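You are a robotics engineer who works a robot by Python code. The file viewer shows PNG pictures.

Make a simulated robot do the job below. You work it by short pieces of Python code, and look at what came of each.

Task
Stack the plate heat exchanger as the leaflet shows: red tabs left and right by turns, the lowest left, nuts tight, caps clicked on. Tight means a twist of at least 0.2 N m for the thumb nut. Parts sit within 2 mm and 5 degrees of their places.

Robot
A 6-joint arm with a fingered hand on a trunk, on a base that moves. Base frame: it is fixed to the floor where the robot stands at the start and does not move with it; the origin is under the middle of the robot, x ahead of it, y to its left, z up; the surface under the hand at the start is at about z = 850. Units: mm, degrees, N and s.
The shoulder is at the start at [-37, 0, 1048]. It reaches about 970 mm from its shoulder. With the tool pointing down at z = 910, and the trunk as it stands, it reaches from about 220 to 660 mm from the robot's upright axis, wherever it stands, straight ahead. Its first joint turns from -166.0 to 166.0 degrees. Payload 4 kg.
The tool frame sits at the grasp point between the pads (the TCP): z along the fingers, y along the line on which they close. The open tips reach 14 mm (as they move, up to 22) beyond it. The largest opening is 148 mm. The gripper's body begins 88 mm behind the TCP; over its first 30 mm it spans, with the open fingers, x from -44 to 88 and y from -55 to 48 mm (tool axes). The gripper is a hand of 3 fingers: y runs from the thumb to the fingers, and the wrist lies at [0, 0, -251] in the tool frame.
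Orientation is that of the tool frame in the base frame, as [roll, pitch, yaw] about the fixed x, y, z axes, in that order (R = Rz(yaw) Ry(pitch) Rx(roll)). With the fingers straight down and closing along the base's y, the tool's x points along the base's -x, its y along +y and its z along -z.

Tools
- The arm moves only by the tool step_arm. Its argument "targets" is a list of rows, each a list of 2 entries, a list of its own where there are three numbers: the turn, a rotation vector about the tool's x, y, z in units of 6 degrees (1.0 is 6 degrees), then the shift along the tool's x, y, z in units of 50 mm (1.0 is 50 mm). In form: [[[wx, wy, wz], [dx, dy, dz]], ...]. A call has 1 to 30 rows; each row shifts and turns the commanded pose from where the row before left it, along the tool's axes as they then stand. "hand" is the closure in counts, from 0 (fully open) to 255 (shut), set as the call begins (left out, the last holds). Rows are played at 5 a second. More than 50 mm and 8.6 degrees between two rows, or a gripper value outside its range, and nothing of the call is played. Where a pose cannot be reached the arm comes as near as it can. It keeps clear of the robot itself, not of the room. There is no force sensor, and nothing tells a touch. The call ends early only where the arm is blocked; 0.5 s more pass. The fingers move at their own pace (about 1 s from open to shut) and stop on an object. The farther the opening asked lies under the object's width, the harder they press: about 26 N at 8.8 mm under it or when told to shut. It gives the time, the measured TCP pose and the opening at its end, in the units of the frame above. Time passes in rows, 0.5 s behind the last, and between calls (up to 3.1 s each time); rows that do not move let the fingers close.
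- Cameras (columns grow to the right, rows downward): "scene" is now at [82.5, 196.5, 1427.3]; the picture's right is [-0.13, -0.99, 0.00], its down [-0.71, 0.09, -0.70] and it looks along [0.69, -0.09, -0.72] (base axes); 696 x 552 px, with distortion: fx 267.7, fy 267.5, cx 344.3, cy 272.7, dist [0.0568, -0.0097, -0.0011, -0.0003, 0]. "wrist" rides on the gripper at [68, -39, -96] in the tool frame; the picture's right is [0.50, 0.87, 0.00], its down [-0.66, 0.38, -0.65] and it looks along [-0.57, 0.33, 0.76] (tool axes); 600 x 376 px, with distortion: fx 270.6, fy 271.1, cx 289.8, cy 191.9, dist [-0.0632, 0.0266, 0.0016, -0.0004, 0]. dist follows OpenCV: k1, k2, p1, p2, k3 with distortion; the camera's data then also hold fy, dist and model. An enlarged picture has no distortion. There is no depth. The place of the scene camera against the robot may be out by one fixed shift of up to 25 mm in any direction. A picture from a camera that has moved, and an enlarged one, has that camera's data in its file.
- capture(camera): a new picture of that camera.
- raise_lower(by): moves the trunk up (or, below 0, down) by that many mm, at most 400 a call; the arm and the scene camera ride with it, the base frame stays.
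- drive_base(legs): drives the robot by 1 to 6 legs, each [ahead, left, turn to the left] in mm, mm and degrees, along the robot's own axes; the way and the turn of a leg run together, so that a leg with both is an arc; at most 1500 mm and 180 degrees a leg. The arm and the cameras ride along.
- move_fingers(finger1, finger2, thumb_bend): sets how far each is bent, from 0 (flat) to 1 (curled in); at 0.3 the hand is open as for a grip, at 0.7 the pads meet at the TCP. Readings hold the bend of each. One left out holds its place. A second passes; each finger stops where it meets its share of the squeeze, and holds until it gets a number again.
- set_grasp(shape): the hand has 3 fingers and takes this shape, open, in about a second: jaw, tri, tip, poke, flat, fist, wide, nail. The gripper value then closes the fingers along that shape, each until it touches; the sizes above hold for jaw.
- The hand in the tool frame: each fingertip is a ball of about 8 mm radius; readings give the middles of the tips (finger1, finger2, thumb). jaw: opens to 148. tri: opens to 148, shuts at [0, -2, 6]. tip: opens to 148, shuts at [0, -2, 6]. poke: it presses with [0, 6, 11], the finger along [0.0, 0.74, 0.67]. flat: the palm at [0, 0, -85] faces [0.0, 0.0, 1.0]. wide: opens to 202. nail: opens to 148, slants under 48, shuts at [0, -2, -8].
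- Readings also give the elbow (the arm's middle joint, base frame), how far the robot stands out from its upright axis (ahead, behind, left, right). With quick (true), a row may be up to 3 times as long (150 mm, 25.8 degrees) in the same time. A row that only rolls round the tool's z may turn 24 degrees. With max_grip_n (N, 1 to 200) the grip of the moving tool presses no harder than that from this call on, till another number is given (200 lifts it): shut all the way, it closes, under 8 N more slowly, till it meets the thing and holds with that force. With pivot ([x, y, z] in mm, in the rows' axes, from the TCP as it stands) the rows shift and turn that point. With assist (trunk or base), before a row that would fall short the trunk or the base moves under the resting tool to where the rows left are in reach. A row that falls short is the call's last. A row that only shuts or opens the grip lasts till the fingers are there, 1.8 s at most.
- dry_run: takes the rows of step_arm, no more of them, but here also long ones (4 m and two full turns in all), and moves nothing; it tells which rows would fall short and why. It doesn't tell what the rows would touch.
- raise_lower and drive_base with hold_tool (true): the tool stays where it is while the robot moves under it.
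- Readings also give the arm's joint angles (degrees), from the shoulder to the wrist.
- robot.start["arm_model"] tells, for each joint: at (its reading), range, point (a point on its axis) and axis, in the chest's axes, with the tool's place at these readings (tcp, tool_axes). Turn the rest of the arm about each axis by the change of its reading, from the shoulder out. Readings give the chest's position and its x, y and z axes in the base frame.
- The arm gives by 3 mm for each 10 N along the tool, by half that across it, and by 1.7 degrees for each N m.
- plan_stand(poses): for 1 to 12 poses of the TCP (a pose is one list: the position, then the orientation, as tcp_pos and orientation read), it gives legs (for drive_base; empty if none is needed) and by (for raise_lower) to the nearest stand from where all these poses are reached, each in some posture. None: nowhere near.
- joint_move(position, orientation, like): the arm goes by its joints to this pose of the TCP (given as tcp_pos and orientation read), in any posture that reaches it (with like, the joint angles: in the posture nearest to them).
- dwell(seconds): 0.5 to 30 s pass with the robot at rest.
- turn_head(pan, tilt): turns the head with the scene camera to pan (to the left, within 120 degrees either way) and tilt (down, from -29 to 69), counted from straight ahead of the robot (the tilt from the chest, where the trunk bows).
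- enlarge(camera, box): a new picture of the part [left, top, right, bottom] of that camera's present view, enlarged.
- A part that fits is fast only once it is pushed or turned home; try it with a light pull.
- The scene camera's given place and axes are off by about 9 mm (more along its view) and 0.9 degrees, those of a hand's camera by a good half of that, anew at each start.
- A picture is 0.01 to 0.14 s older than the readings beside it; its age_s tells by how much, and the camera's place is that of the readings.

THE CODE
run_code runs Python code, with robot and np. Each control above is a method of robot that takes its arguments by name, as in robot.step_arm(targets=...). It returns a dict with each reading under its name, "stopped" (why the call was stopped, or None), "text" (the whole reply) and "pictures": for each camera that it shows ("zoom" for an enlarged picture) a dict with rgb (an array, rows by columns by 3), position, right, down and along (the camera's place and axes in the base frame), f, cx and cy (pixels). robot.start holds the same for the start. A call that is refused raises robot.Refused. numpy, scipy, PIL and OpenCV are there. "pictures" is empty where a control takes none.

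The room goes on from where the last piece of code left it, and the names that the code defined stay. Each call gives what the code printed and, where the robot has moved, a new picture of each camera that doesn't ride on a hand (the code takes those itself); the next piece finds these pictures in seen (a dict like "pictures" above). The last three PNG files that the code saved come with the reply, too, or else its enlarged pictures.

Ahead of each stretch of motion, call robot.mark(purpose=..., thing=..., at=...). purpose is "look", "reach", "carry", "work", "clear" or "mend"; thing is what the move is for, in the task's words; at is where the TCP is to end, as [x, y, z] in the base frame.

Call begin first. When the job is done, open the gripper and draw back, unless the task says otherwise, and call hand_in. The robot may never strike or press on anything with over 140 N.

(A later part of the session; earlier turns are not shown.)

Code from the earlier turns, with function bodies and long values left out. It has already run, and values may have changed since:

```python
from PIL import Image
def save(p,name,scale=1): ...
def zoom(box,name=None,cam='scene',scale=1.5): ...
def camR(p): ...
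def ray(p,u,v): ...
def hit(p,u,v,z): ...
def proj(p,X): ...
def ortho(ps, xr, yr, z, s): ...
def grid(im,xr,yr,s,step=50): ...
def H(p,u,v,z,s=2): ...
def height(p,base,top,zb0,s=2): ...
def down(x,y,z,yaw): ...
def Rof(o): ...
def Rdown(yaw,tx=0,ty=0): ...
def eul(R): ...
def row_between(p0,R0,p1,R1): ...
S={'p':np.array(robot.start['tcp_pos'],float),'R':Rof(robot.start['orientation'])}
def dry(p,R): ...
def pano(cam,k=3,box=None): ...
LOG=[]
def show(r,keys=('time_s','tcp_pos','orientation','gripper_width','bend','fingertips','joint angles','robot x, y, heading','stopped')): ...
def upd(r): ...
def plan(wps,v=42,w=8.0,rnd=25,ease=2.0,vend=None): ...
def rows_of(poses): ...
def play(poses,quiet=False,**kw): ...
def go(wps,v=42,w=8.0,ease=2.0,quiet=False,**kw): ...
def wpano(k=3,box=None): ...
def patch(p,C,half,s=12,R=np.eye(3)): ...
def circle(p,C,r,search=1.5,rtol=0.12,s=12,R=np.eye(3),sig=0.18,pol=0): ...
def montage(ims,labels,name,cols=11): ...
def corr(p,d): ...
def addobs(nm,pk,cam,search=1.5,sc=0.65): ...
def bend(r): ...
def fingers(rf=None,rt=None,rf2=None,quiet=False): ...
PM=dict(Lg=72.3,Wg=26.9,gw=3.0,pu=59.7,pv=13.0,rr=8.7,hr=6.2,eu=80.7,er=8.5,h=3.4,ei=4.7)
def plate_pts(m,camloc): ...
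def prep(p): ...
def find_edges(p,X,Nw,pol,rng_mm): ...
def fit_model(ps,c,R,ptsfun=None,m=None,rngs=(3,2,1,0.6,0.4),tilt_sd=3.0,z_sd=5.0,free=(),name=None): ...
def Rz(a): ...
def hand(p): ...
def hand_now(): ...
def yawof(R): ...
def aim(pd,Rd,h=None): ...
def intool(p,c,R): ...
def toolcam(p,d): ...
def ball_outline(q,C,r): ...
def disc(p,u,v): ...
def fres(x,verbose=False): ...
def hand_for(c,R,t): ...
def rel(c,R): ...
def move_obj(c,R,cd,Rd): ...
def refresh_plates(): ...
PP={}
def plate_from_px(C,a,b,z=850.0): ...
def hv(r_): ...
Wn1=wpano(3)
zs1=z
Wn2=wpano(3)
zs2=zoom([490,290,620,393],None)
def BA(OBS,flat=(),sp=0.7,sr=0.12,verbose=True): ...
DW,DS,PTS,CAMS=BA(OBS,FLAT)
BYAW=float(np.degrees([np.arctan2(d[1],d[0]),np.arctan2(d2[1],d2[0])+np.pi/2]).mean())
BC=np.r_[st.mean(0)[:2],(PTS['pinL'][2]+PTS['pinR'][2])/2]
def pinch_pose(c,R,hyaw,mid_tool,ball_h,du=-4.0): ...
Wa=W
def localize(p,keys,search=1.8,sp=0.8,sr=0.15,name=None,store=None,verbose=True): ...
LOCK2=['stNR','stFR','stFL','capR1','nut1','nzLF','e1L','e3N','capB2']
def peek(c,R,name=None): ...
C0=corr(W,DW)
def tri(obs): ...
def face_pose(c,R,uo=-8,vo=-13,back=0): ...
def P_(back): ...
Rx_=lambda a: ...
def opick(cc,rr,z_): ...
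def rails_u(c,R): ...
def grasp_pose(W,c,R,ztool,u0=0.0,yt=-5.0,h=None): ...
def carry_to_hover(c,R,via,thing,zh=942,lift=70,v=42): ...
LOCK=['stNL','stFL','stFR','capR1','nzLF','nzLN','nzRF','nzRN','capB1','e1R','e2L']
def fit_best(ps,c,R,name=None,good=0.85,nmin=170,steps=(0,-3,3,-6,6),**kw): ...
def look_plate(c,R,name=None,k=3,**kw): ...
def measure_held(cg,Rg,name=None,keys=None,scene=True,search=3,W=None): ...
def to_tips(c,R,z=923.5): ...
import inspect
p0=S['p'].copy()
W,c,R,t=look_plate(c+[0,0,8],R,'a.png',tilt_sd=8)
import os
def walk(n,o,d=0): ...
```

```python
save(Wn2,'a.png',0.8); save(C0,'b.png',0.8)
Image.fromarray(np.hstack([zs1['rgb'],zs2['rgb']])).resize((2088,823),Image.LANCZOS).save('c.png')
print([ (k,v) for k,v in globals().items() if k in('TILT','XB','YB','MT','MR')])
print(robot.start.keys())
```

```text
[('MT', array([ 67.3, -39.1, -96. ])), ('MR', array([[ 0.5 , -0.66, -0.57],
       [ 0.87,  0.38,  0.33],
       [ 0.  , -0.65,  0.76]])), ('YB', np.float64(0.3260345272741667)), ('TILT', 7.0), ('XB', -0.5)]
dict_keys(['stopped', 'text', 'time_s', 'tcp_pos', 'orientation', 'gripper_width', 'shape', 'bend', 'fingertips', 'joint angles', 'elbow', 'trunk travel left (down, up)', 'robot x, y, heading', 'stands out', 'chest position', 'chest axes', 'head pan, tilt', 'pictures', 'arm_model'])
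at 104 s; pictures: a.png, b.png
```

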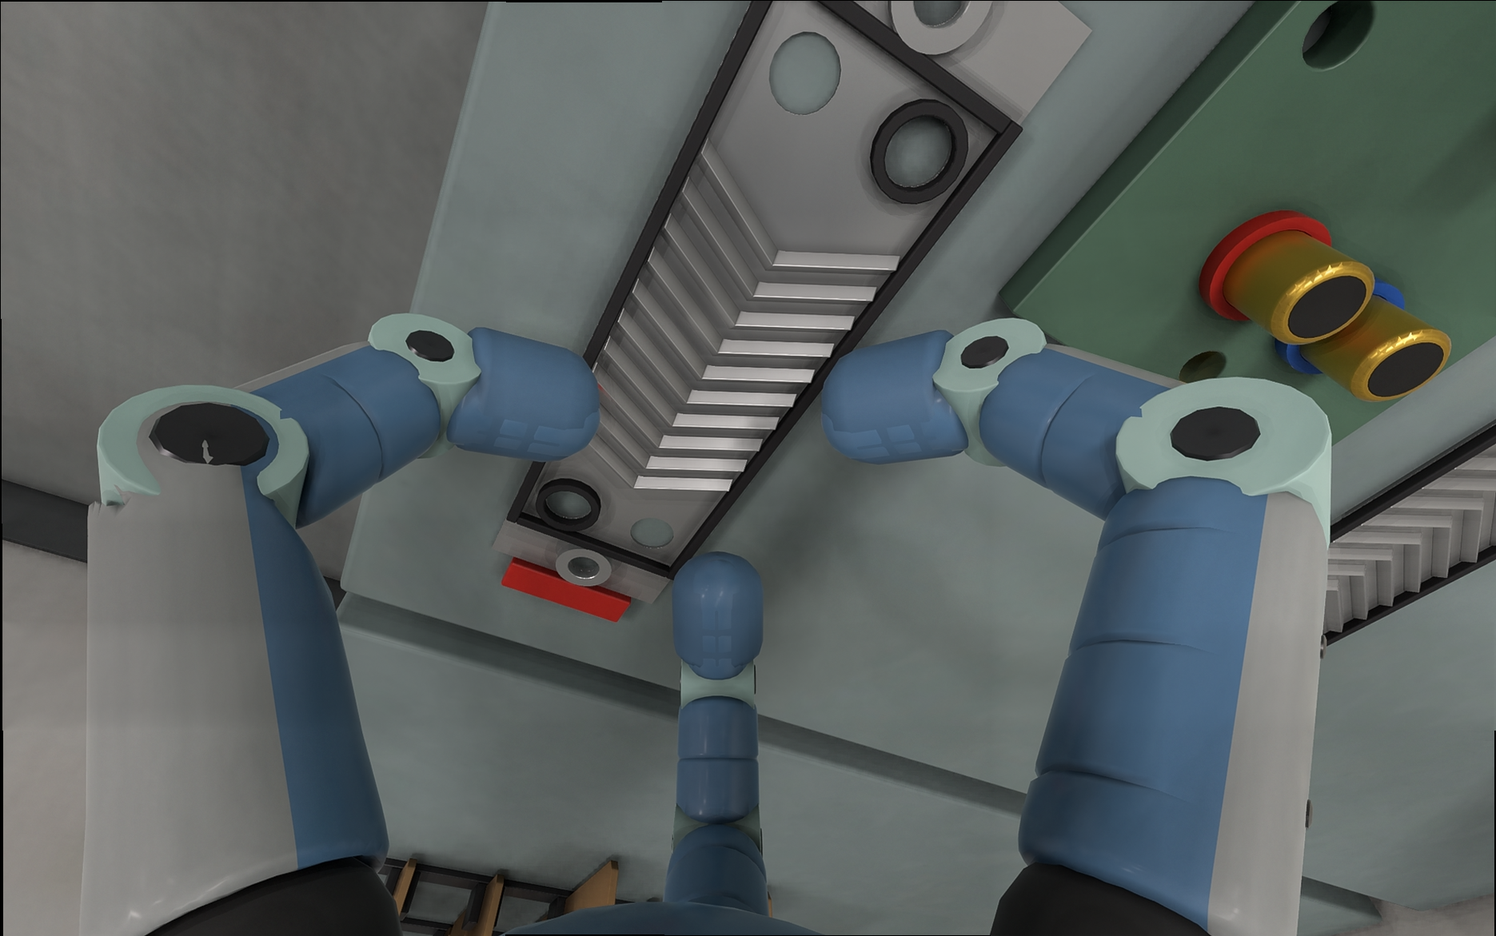

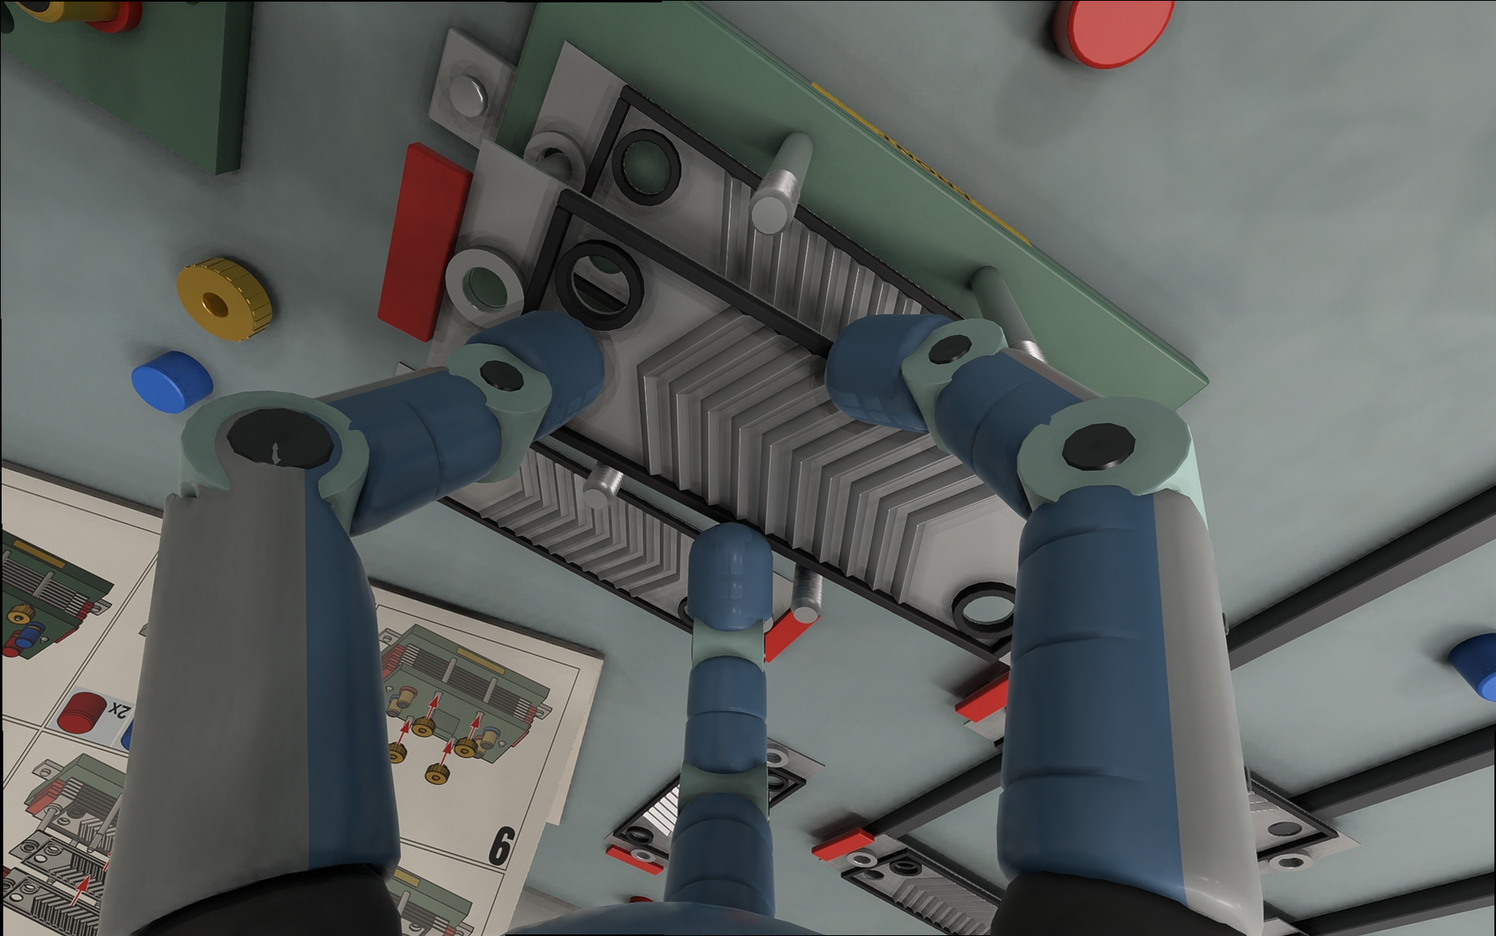

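View /workdir/runs/start0/c.png

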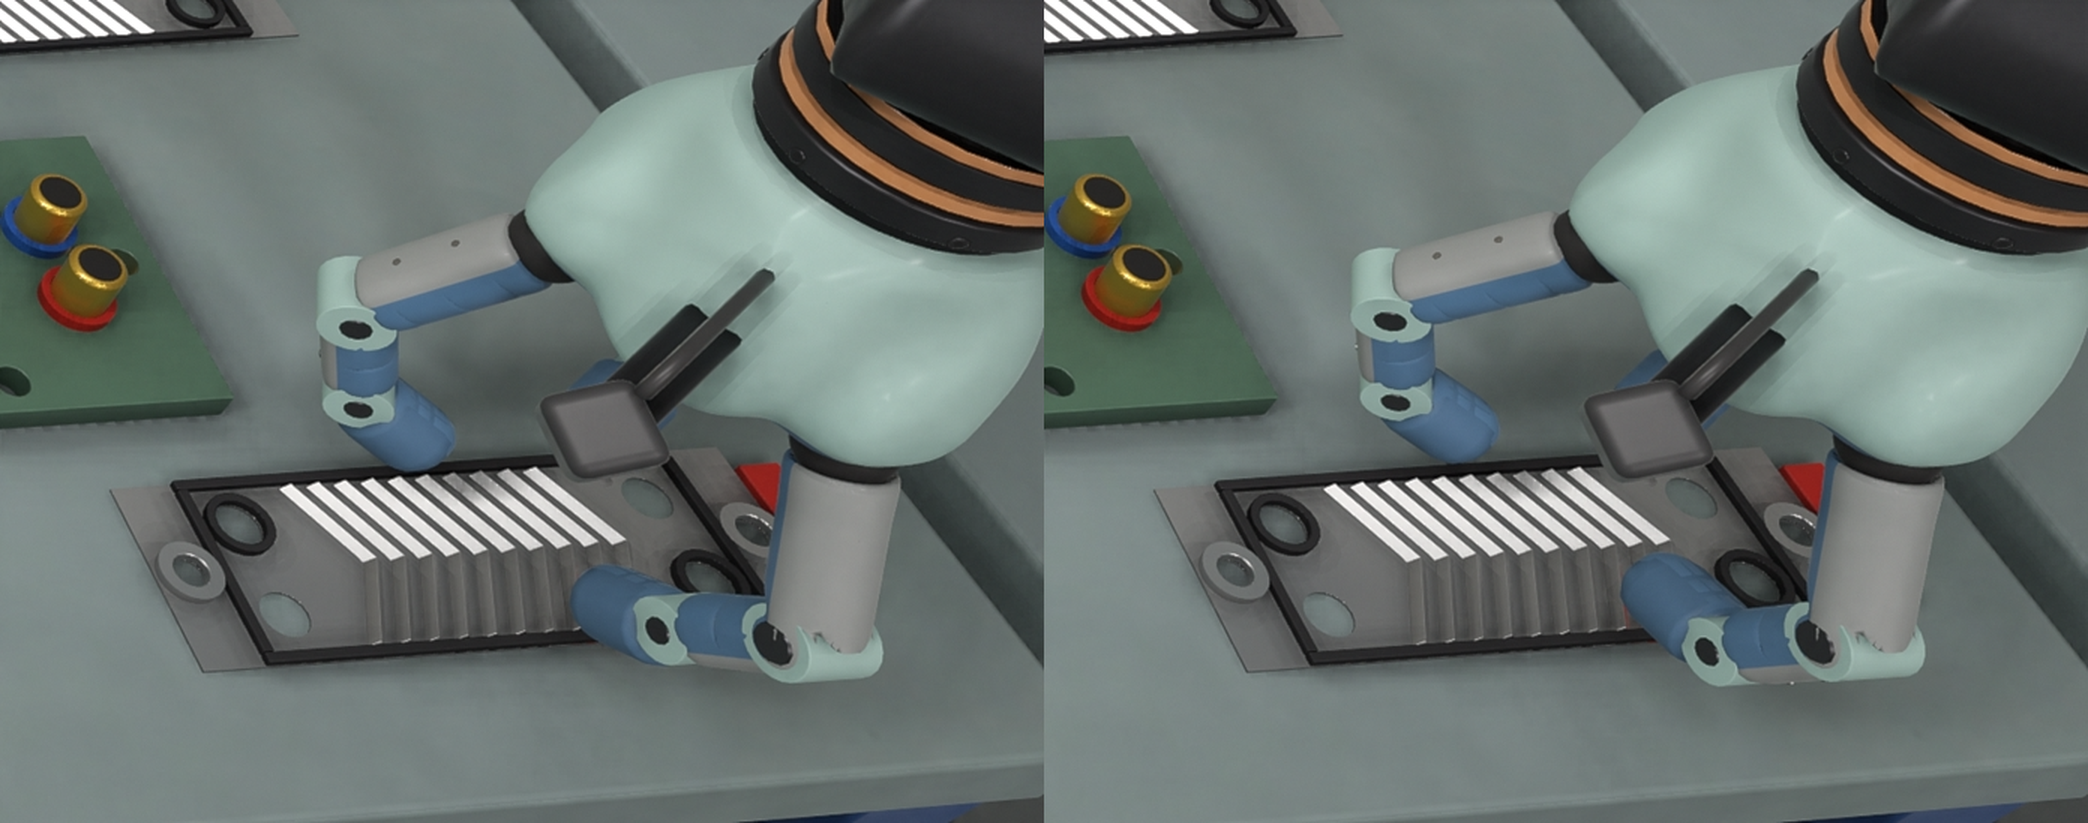

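```python
def crop(p,box,s):
    im=Image.fromarray(p['rgb']).crop(box); return np.array(im.resize((int(im.width*s),int(im.height*s)),Image.LANCZOS))
a=crop(Wn2,(520,380,820,620),3); b=crop(Wn2,(980,380,1280,620),3); d=crop(Wn2,(750,640,1050,880),3); e=crop(Wn1,(520,380,820,620),3)
Image.fromarray(np.vstack([np.hstack([a,b]),np.hstack([d,e])])).save('a.png')
cs=corr(robot.capture(camera='scene')['pictures']['scene'],DS); print(proj(cs,S['mp']))
z1=zoom([320,255,420,335],'b.png',scale=2)
```

```text
[363.84 290.4 ]
at 104 s; pictures: a.png, b.png
```

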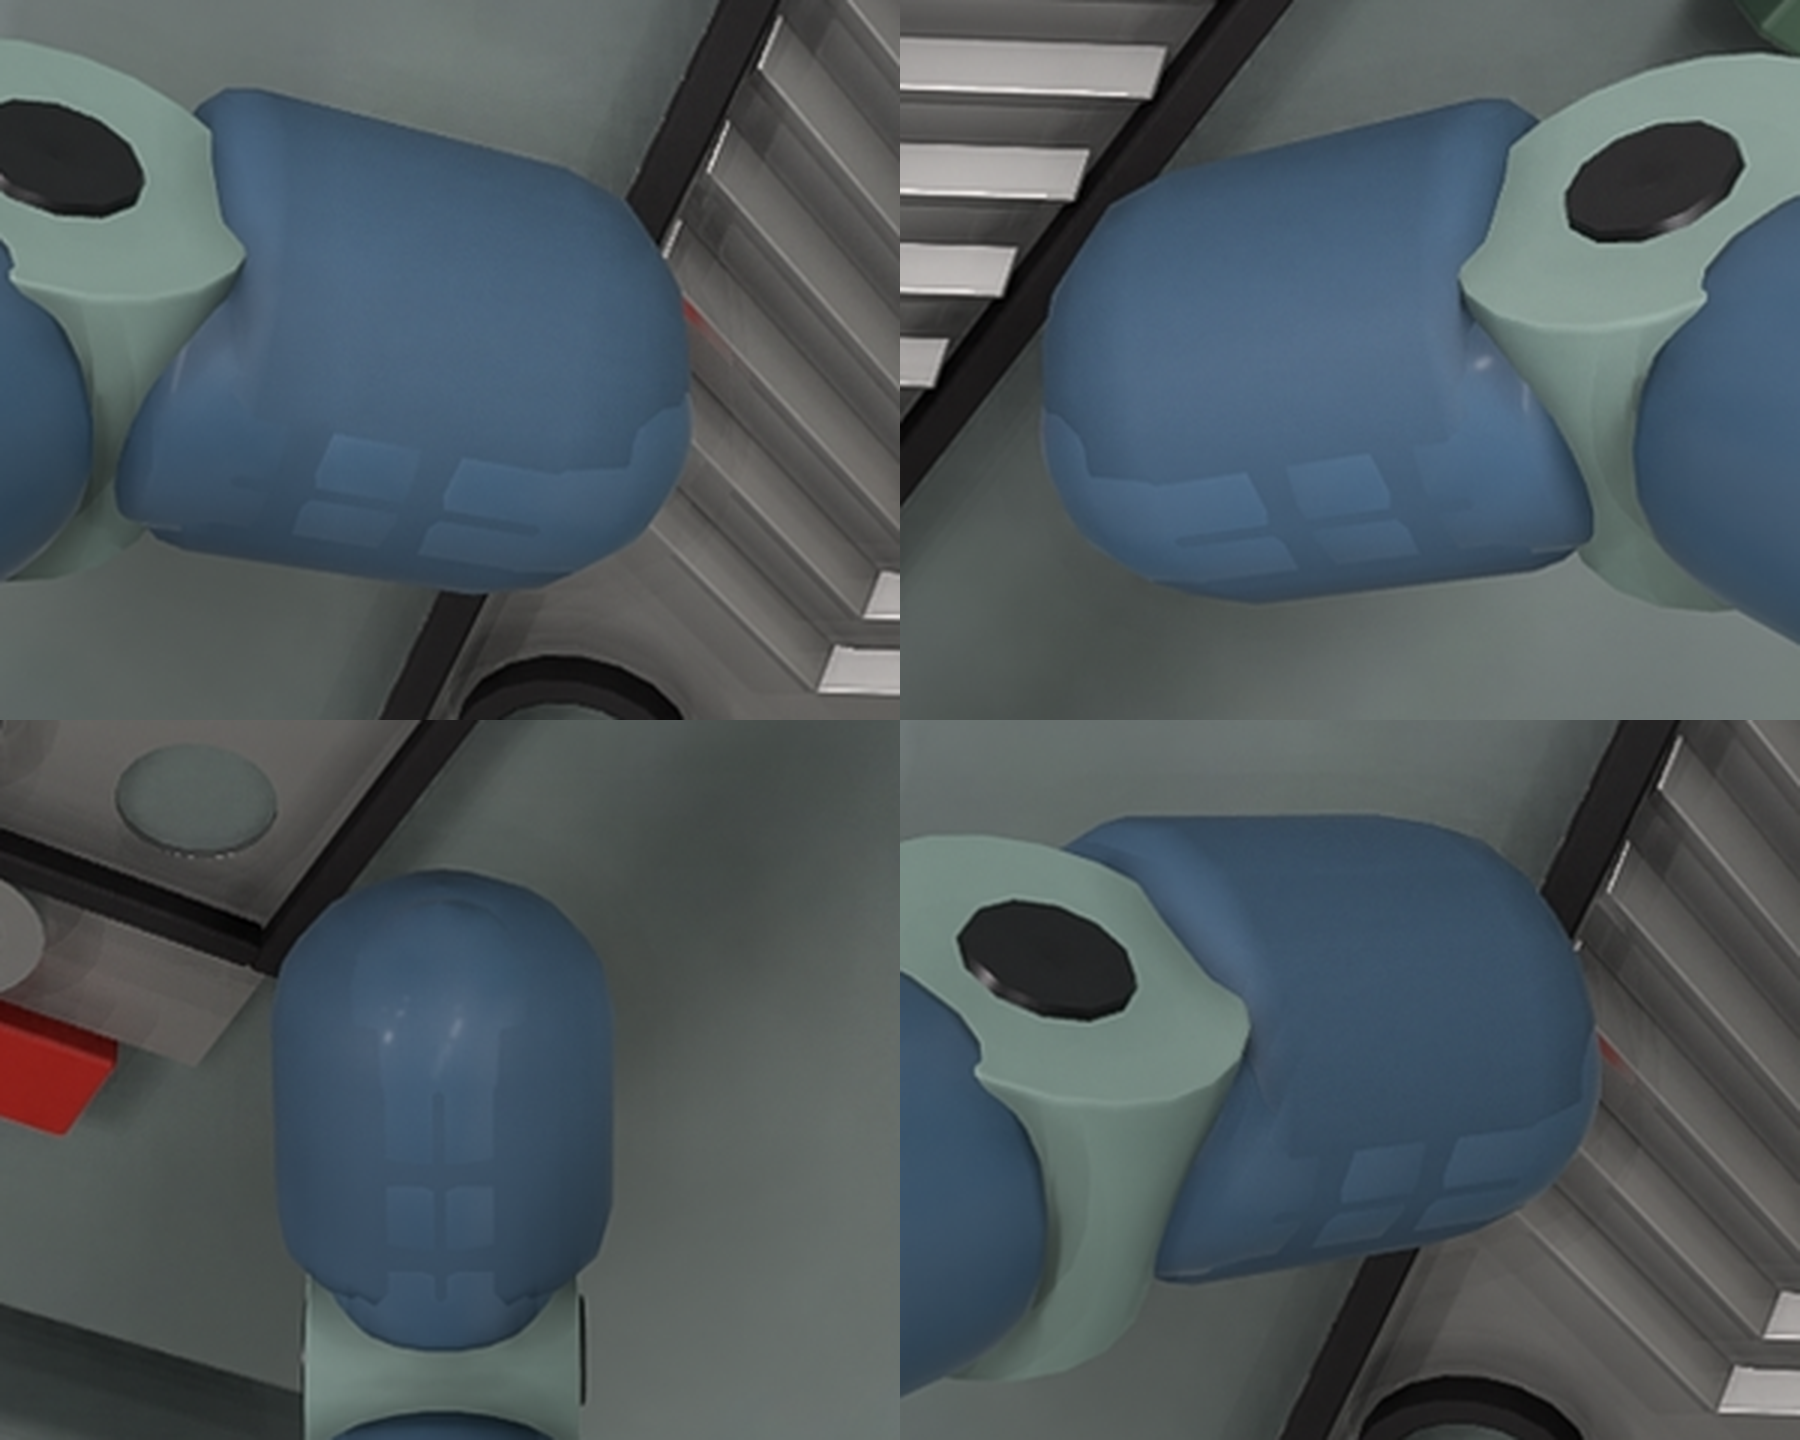

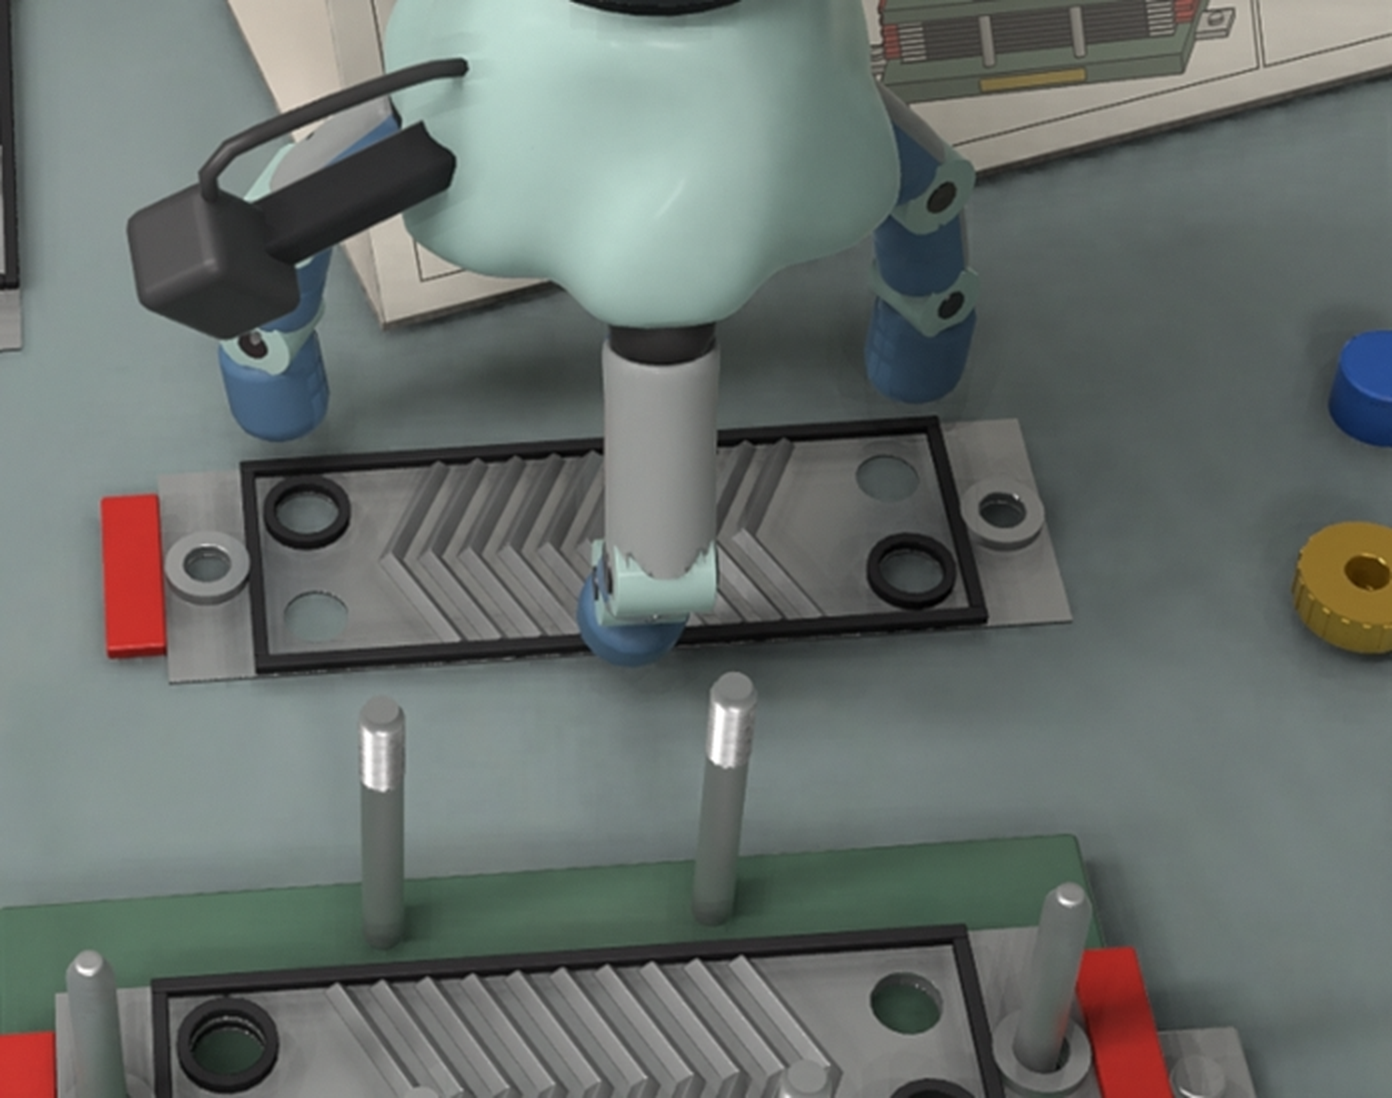

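```python
for nm,Wx,c0,R0 in[('Wa',corr(Wa,DW),np.array([303,-284,853.5]),Rz(86.7)),('C0',C0,np.r_[BC[:2],921],Rz(BYAW))]:
    c1,R1,i=fit_best([Wx],c0,R0,name=('a.png' if nm=='Wa' else 'b.png'),tilt_sd=10,steps=(0,-3,3,-6,6,-10,10))
    src=Wa if nm=='Wa' else None
    hp,hR=hand(Wa) if nm=='Wa' else hand(corr(C0,-DW))
    T=Wx['tips']; Tw=hp+T@hR.T
    print(nm,c1,eul(R1),i['inl'],i['n']); print('  tips in plate frame',(Tw-c1)@R1)
```

```text
Wa [ 303.46 -283.37  853.87] [-0.23 -0.05 86.92] 266 274
  tips in plate frame [[ -4.48  35.04   6.37]
 [ -5.59 -33.76   6.48]
 [-65.76   0.03  11.44]]
  ** weak fit 115 137
C0 [412.   122.02 919.34] [-2.58  0.16 89.54] 115 135
  tips in plate frame [[ -2.24  30.06  10.99]
 [ -1.72 -25.86   8.93]
 [-53.6    4.16  19.61]]
at 104 s; pictures: a.png, b.png
```

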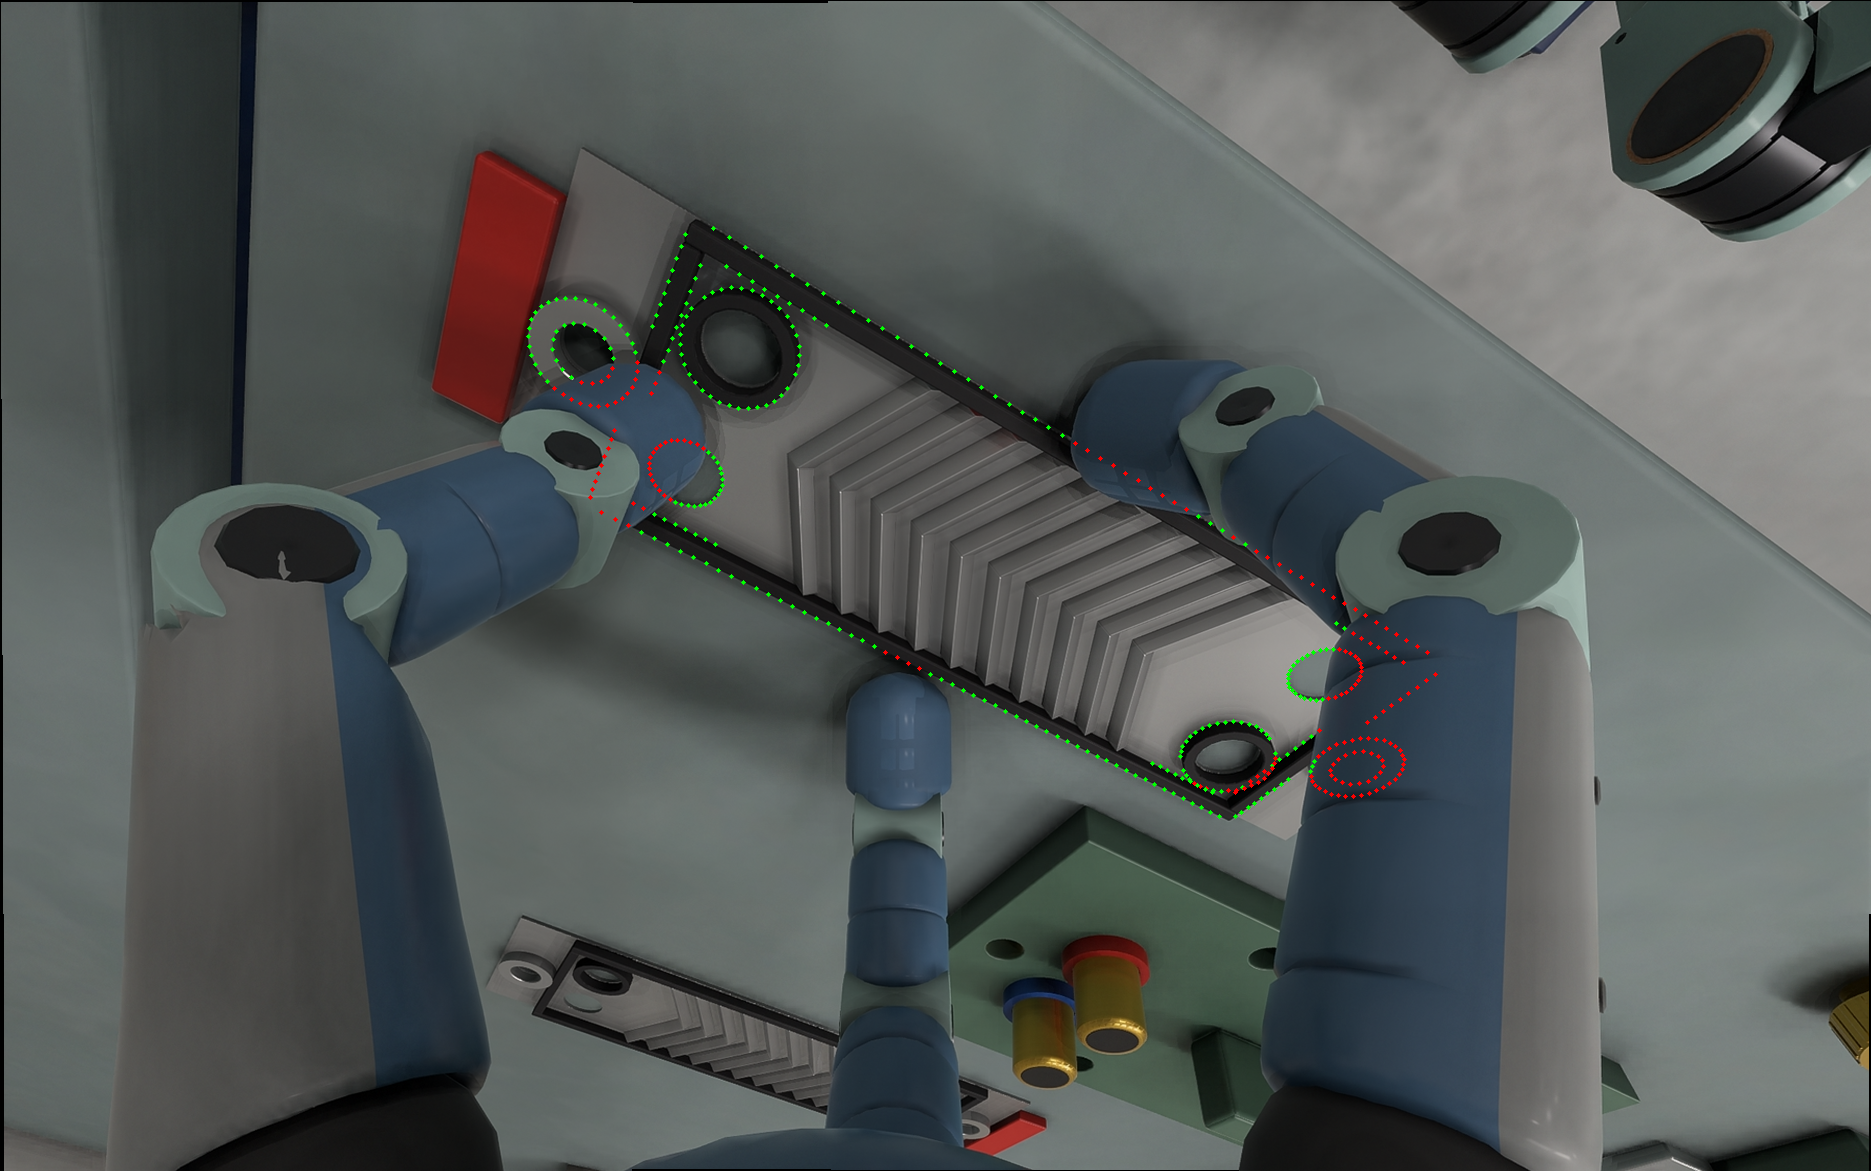

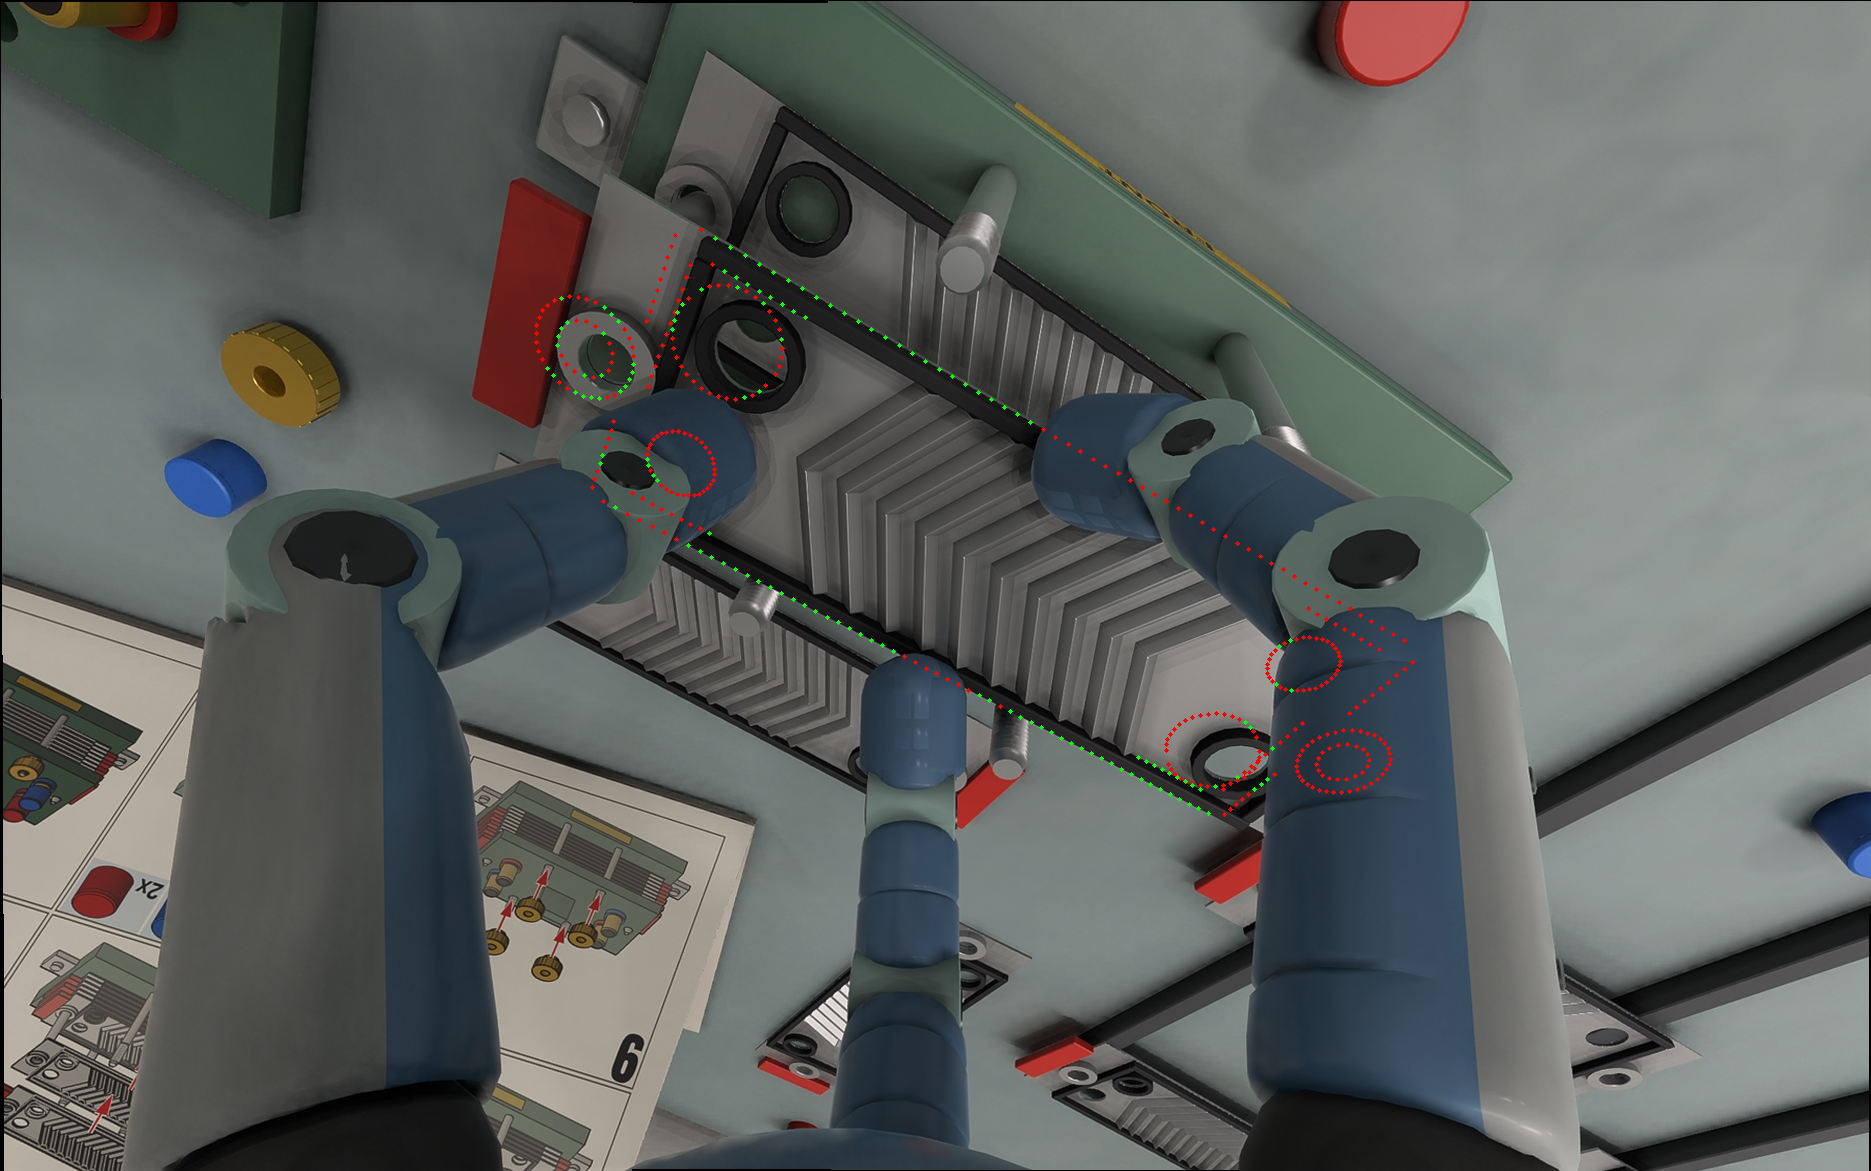

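```python
def toolray(Wx,u,v,corrected=False):
    Cx=Wx if corrected else corr(Wx,DW); hp,hR=hand(corr(Wx,-DW)) if corrected else hand(Wx)
    o,d=ray(Cx,u,v); return hR.T@(o-hp),hR.T@d
def inplane(Wx,uv,ang,off,corrected=False):
    e=np.array([np.cos(np.radians(ang)),np.sin(np.radians(ang)),0]); n=np.array([-e[1],e[0],0])
    o,d=toolray(Wx,*uv,corrected); n=n*np.sign(n@o); X=o+d*(off-n@o)/(n@d); return np.round([X@e,X[2]],1)
data=[('now',W,False,(678,488),(415,555),(1434,325),(1568,533)),
('Wa',Wa,False,(573,449),(286,542),(1244,404),(1449,542)),
('C0',C0,True,(627,469),(349,546),(1187,436),(1374,557)),
('Wn2',Wn2,False,(536,431),(260,541),(1230,438),(1518,541))]
for nm,Wx,cc,td,tm,fd,fm in data:
    T=Wx['tips']
    for lab,a,ang,dj,mj in[('thumb',2,-90,td,tm),('f1',0,30,fd,fm)]:
        tip=np.array([np.linalg.norm(T[a,:2]),T[a,2]]); D=inplane(Wx,dj,ang,8,cc); M=inplane(Wx,mj,ang,9.5,cc)
        print(nm,lab,'tip',tip.round(1),'distal joint',D,'mid',M,'len %.1f slant %.0f'%(np.linalg.norm(tip-D),np.degrees(np.arctan2(D[0]-tip[0],tip[1]-D[1]))),'mid len %.1f'%np.linalg.norm(D-M))
```

```text
now thumb tip [25.3  6.8] distal joint [ 34.7 -14.1] mid [ 53.7 -42. ] len 22.9 slant 24 mid len 33.8
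now f1 tip [70.   6.1] distal joint [ 74.3 -13.1] mid [ 67.8 -49. ] len 19.7 slant 13 mid len 36.5
Wa thumb tip [41.3  6.6] distal joint [ 47.5 -15.4] mid [ 62.3 -45.8] len 22.9 slant 16 mid len 33.8
Wa f1 tip [40.5  5. ] distal joint [ 54.1 -11.4] mid [ 61.  -45.5] len 21.3 slant 40 mid len 34.8
C0 thumb tip [33.3  6.6] distal joint [ 41.  -14.7] mid [ 58.3 -43.8] len 22.6 slant 20 mid len 33.9
C0 f1 tip [32.9  7.1] distal joint [ 46.9 -12.6] mid [ 55.7 -44.1] len 24.2 slant 35 mid len 32.7
Wn2 thumb tip [31.7 -7.2] distal joint [ 51.9 -15.1] mid [ 63.8 -46.6] len 21.7 slant 69 mid len 33.7
Wn2 f1 tip [30.6 -7.6] distal joint [ 50.9 -16.7] mid [ 64.9 -48. ] len 22.3 slant 66 mid len 34.3
at 104 s; pictures: none, as the robot has not moved
```

```python
cz=corr(z1,DS); print('leaflet foot',hit(cz,385/2,325/2,850),hit(cz,1390/2,112/2,850))
cB,RB=c.copy(),Rz(yawof(R)); cB[2]=853.45; PP['B']=(cB,RB); PTS.pop('e1L',None); PTS.pop('e1R',None)
LOCK=[k for k in LOCK if k in PTS]; LOCK2=[k for k in LOCK2 if k in PTS]
TILT=6.0
def nail_mid(val):
    r_=82-74*val/255; return np.array([0,r_/2,np.clip(-8+(r_-32)*1.14,-8,6)])
pg,Rg=pinch_pose(cB,RB,177,nail_mid(143),10.3); print(pg,eul(Rg))
p0=S['p'].copy()
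ps=plan([(p0+[3,0,25],S['R']@Rz(-12)),(pg+[0,0,62],Rg)],w=8.0,ease=1.5)
print(len(ps),robot.dry_run(targets=rows_of(ps))['text'])
print([np.round(eul(q),0) for _,q in ps][::3])
```

```text
leaflet foot [608.63 121.12 850.  ] [ 642.2  -113.36  850.  ]
[538.94  61.86 864.1 ] [-174.     0.   176.9]
13 every row is in reach
fingertips at the last pose, as now bent (base frame): [[480.0, 97.0, 918.0], [605.0, 92.0, 917.0], [538.0, 37.0, 924.0]]
[array([180.,  -0.,  89.]), array([-179.,    1.,  112.]), array([-177.,    1.,  136.]), array([-175.,    1.,  159.]), array([-174.,    0.,  177.])]
at 104 s; pictures: scene
```

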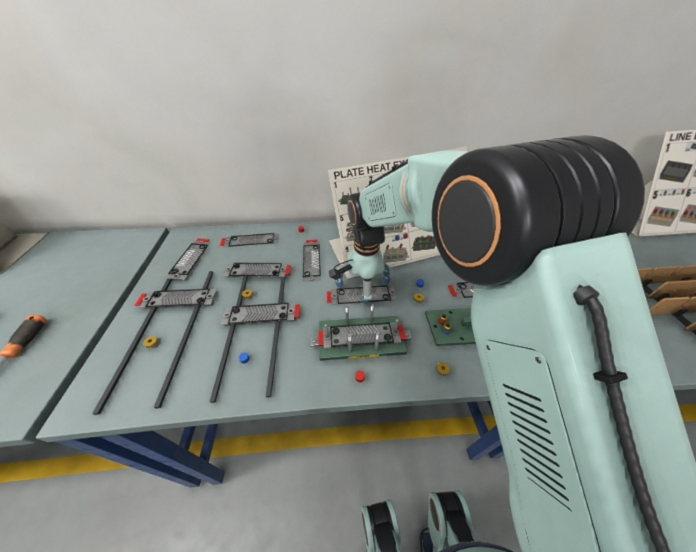

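```python
cs=corr(robot.capture(camera='scene')['pictures']['scene'],DS)
zz=corr(zoom([310,150,400,221]),DS); save(zz,'c.png')
F0=np.array([608.6,121.1,850]); fd=np.array([33.6,-234.5,0]); fd/=np.linalg.norm(fd)
zl=corr(zoom([310,255,400,326]),DS)
for lean in(10,20,30,40):
    up=np.array([0.99*np.sin(np.radians(lean)),0.142*np.sin(np.radians(lean)),np.cos(np.radians(lean))])
    print(lean,[np.round(proj(zz,F0+up*L)) for L in(200,250,300,350)])
```

```text
10 [array([257., 500.]), array([247., 349.]), array([236., 184.]), array([225.,   3.])]
20 [array([230., 469.]), array([214., 317.]), array([196., 156.]), array([177., -17.])]
30 [array([208., 458.]), array([186., 312.]), array([164., 159.]), array([140.,   1.])]
40 [array([191., 464.]), array([165., 328.]), array([140., 189.]), array([113.,  48.])]
at 104 s; pictures: c.png
```

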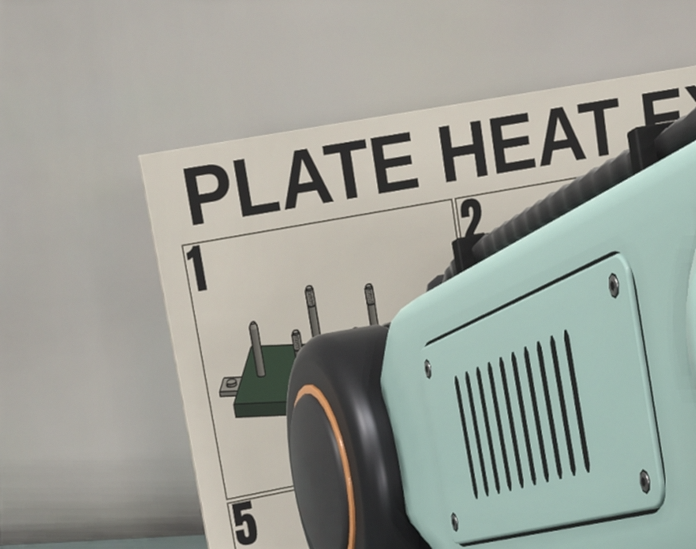

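```python
robot.mark(purpose='mend',thing='third plate',at=[539,62,864])
r=play(ps,max_grip_n=200)
upd(robot.set_grasp(shape='nail')); show(S['r'])
r=go([(pg+[0,0,62],Rg),(pg+[0,0,18],Rg,8)],ease=1.5,hand=143)
W,c,R,t=look_plate(cB,RB,'a.png'); 
def tips_on(W,c,R):
    hp,hR=hand(W); return (hp+S['tips']@hR.T-c)@R
print(tips_on(W,c,R))
```

```text
time_s: 107.2 | tcp_pos: [539.1, 62.0, 926.2] | orientation: [-174.0, 0.0, 177.2] | gripper_width: 69.3 | bend: [0.36, 0.36, 0.61] | fingertips: [[61.2, 32.6, 5.7], [-63.8, 32.8, 5.8], [-0.1, -25.3, 6.8]] | joint angles: [-9.2, 29.0, 0.0, 80.6, -8.7, 61.8, -73.7] | robot x, y, heading: [-1.9, 1.9, 0.2] | stopped: None
   err [0.16 0.14 0.1 ] [ 0.   -0.03 -0.29]
time_s: 108.1 | tcp_pos: [539.0, 62.0, 926.3] | orientation: [-174.0, 0.0, 177.1] | gripper_width: 143.1 | bend: [0.3, 0.3, 0.32] | fingertips: [[72.4, 40.2, 5.3], [-71.0, 40.8, 5.3], [0.2, -80.9, 5.7]] | joint angles: [-9.2, 29.0, 0.0, 80.6, -8.7, 61.8, -73.7] | robot x, y, heading: [-1.9, 1.9, 0.2] | stopped: None
time_s: 110.1 | tcp_pos: [539.6, 62.1, 882.7] | orientation: [-174.0, 0.0, 177.1] | gripper_width: 65.3 | bend: [0.59, 0.59, 0.52] | fingertips: [[26.7, 14.9, 0.1], [-27.1, 14.9, 0.6], [0.6, -37.1, 2.2]] | joint angles: [-9.1, 32.1, 0.0, 82.7, -9.1, 56.6, -72.9] | robot x, y, heading: [-1.9, 1.9, 0.2] | stopped: None
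   err [0.66 0.24 0.6 ] [ 0.   -0.02 -0.19]
  plate [541.21  86.56 853.8 ] [-0.22 -0.25 86.97] 304 307 in tool [ 0.15 27.83 26.46] [179.83   6.24  89.93] hand-cmd [ 1.04 -0.19  0.92]
[[ -9.95  26.49  27.68]
 [-10.08 -27.31  27.03]
 [-61.91   0.44  31.17]]
at 110 s; pictures: scene, a.png
```

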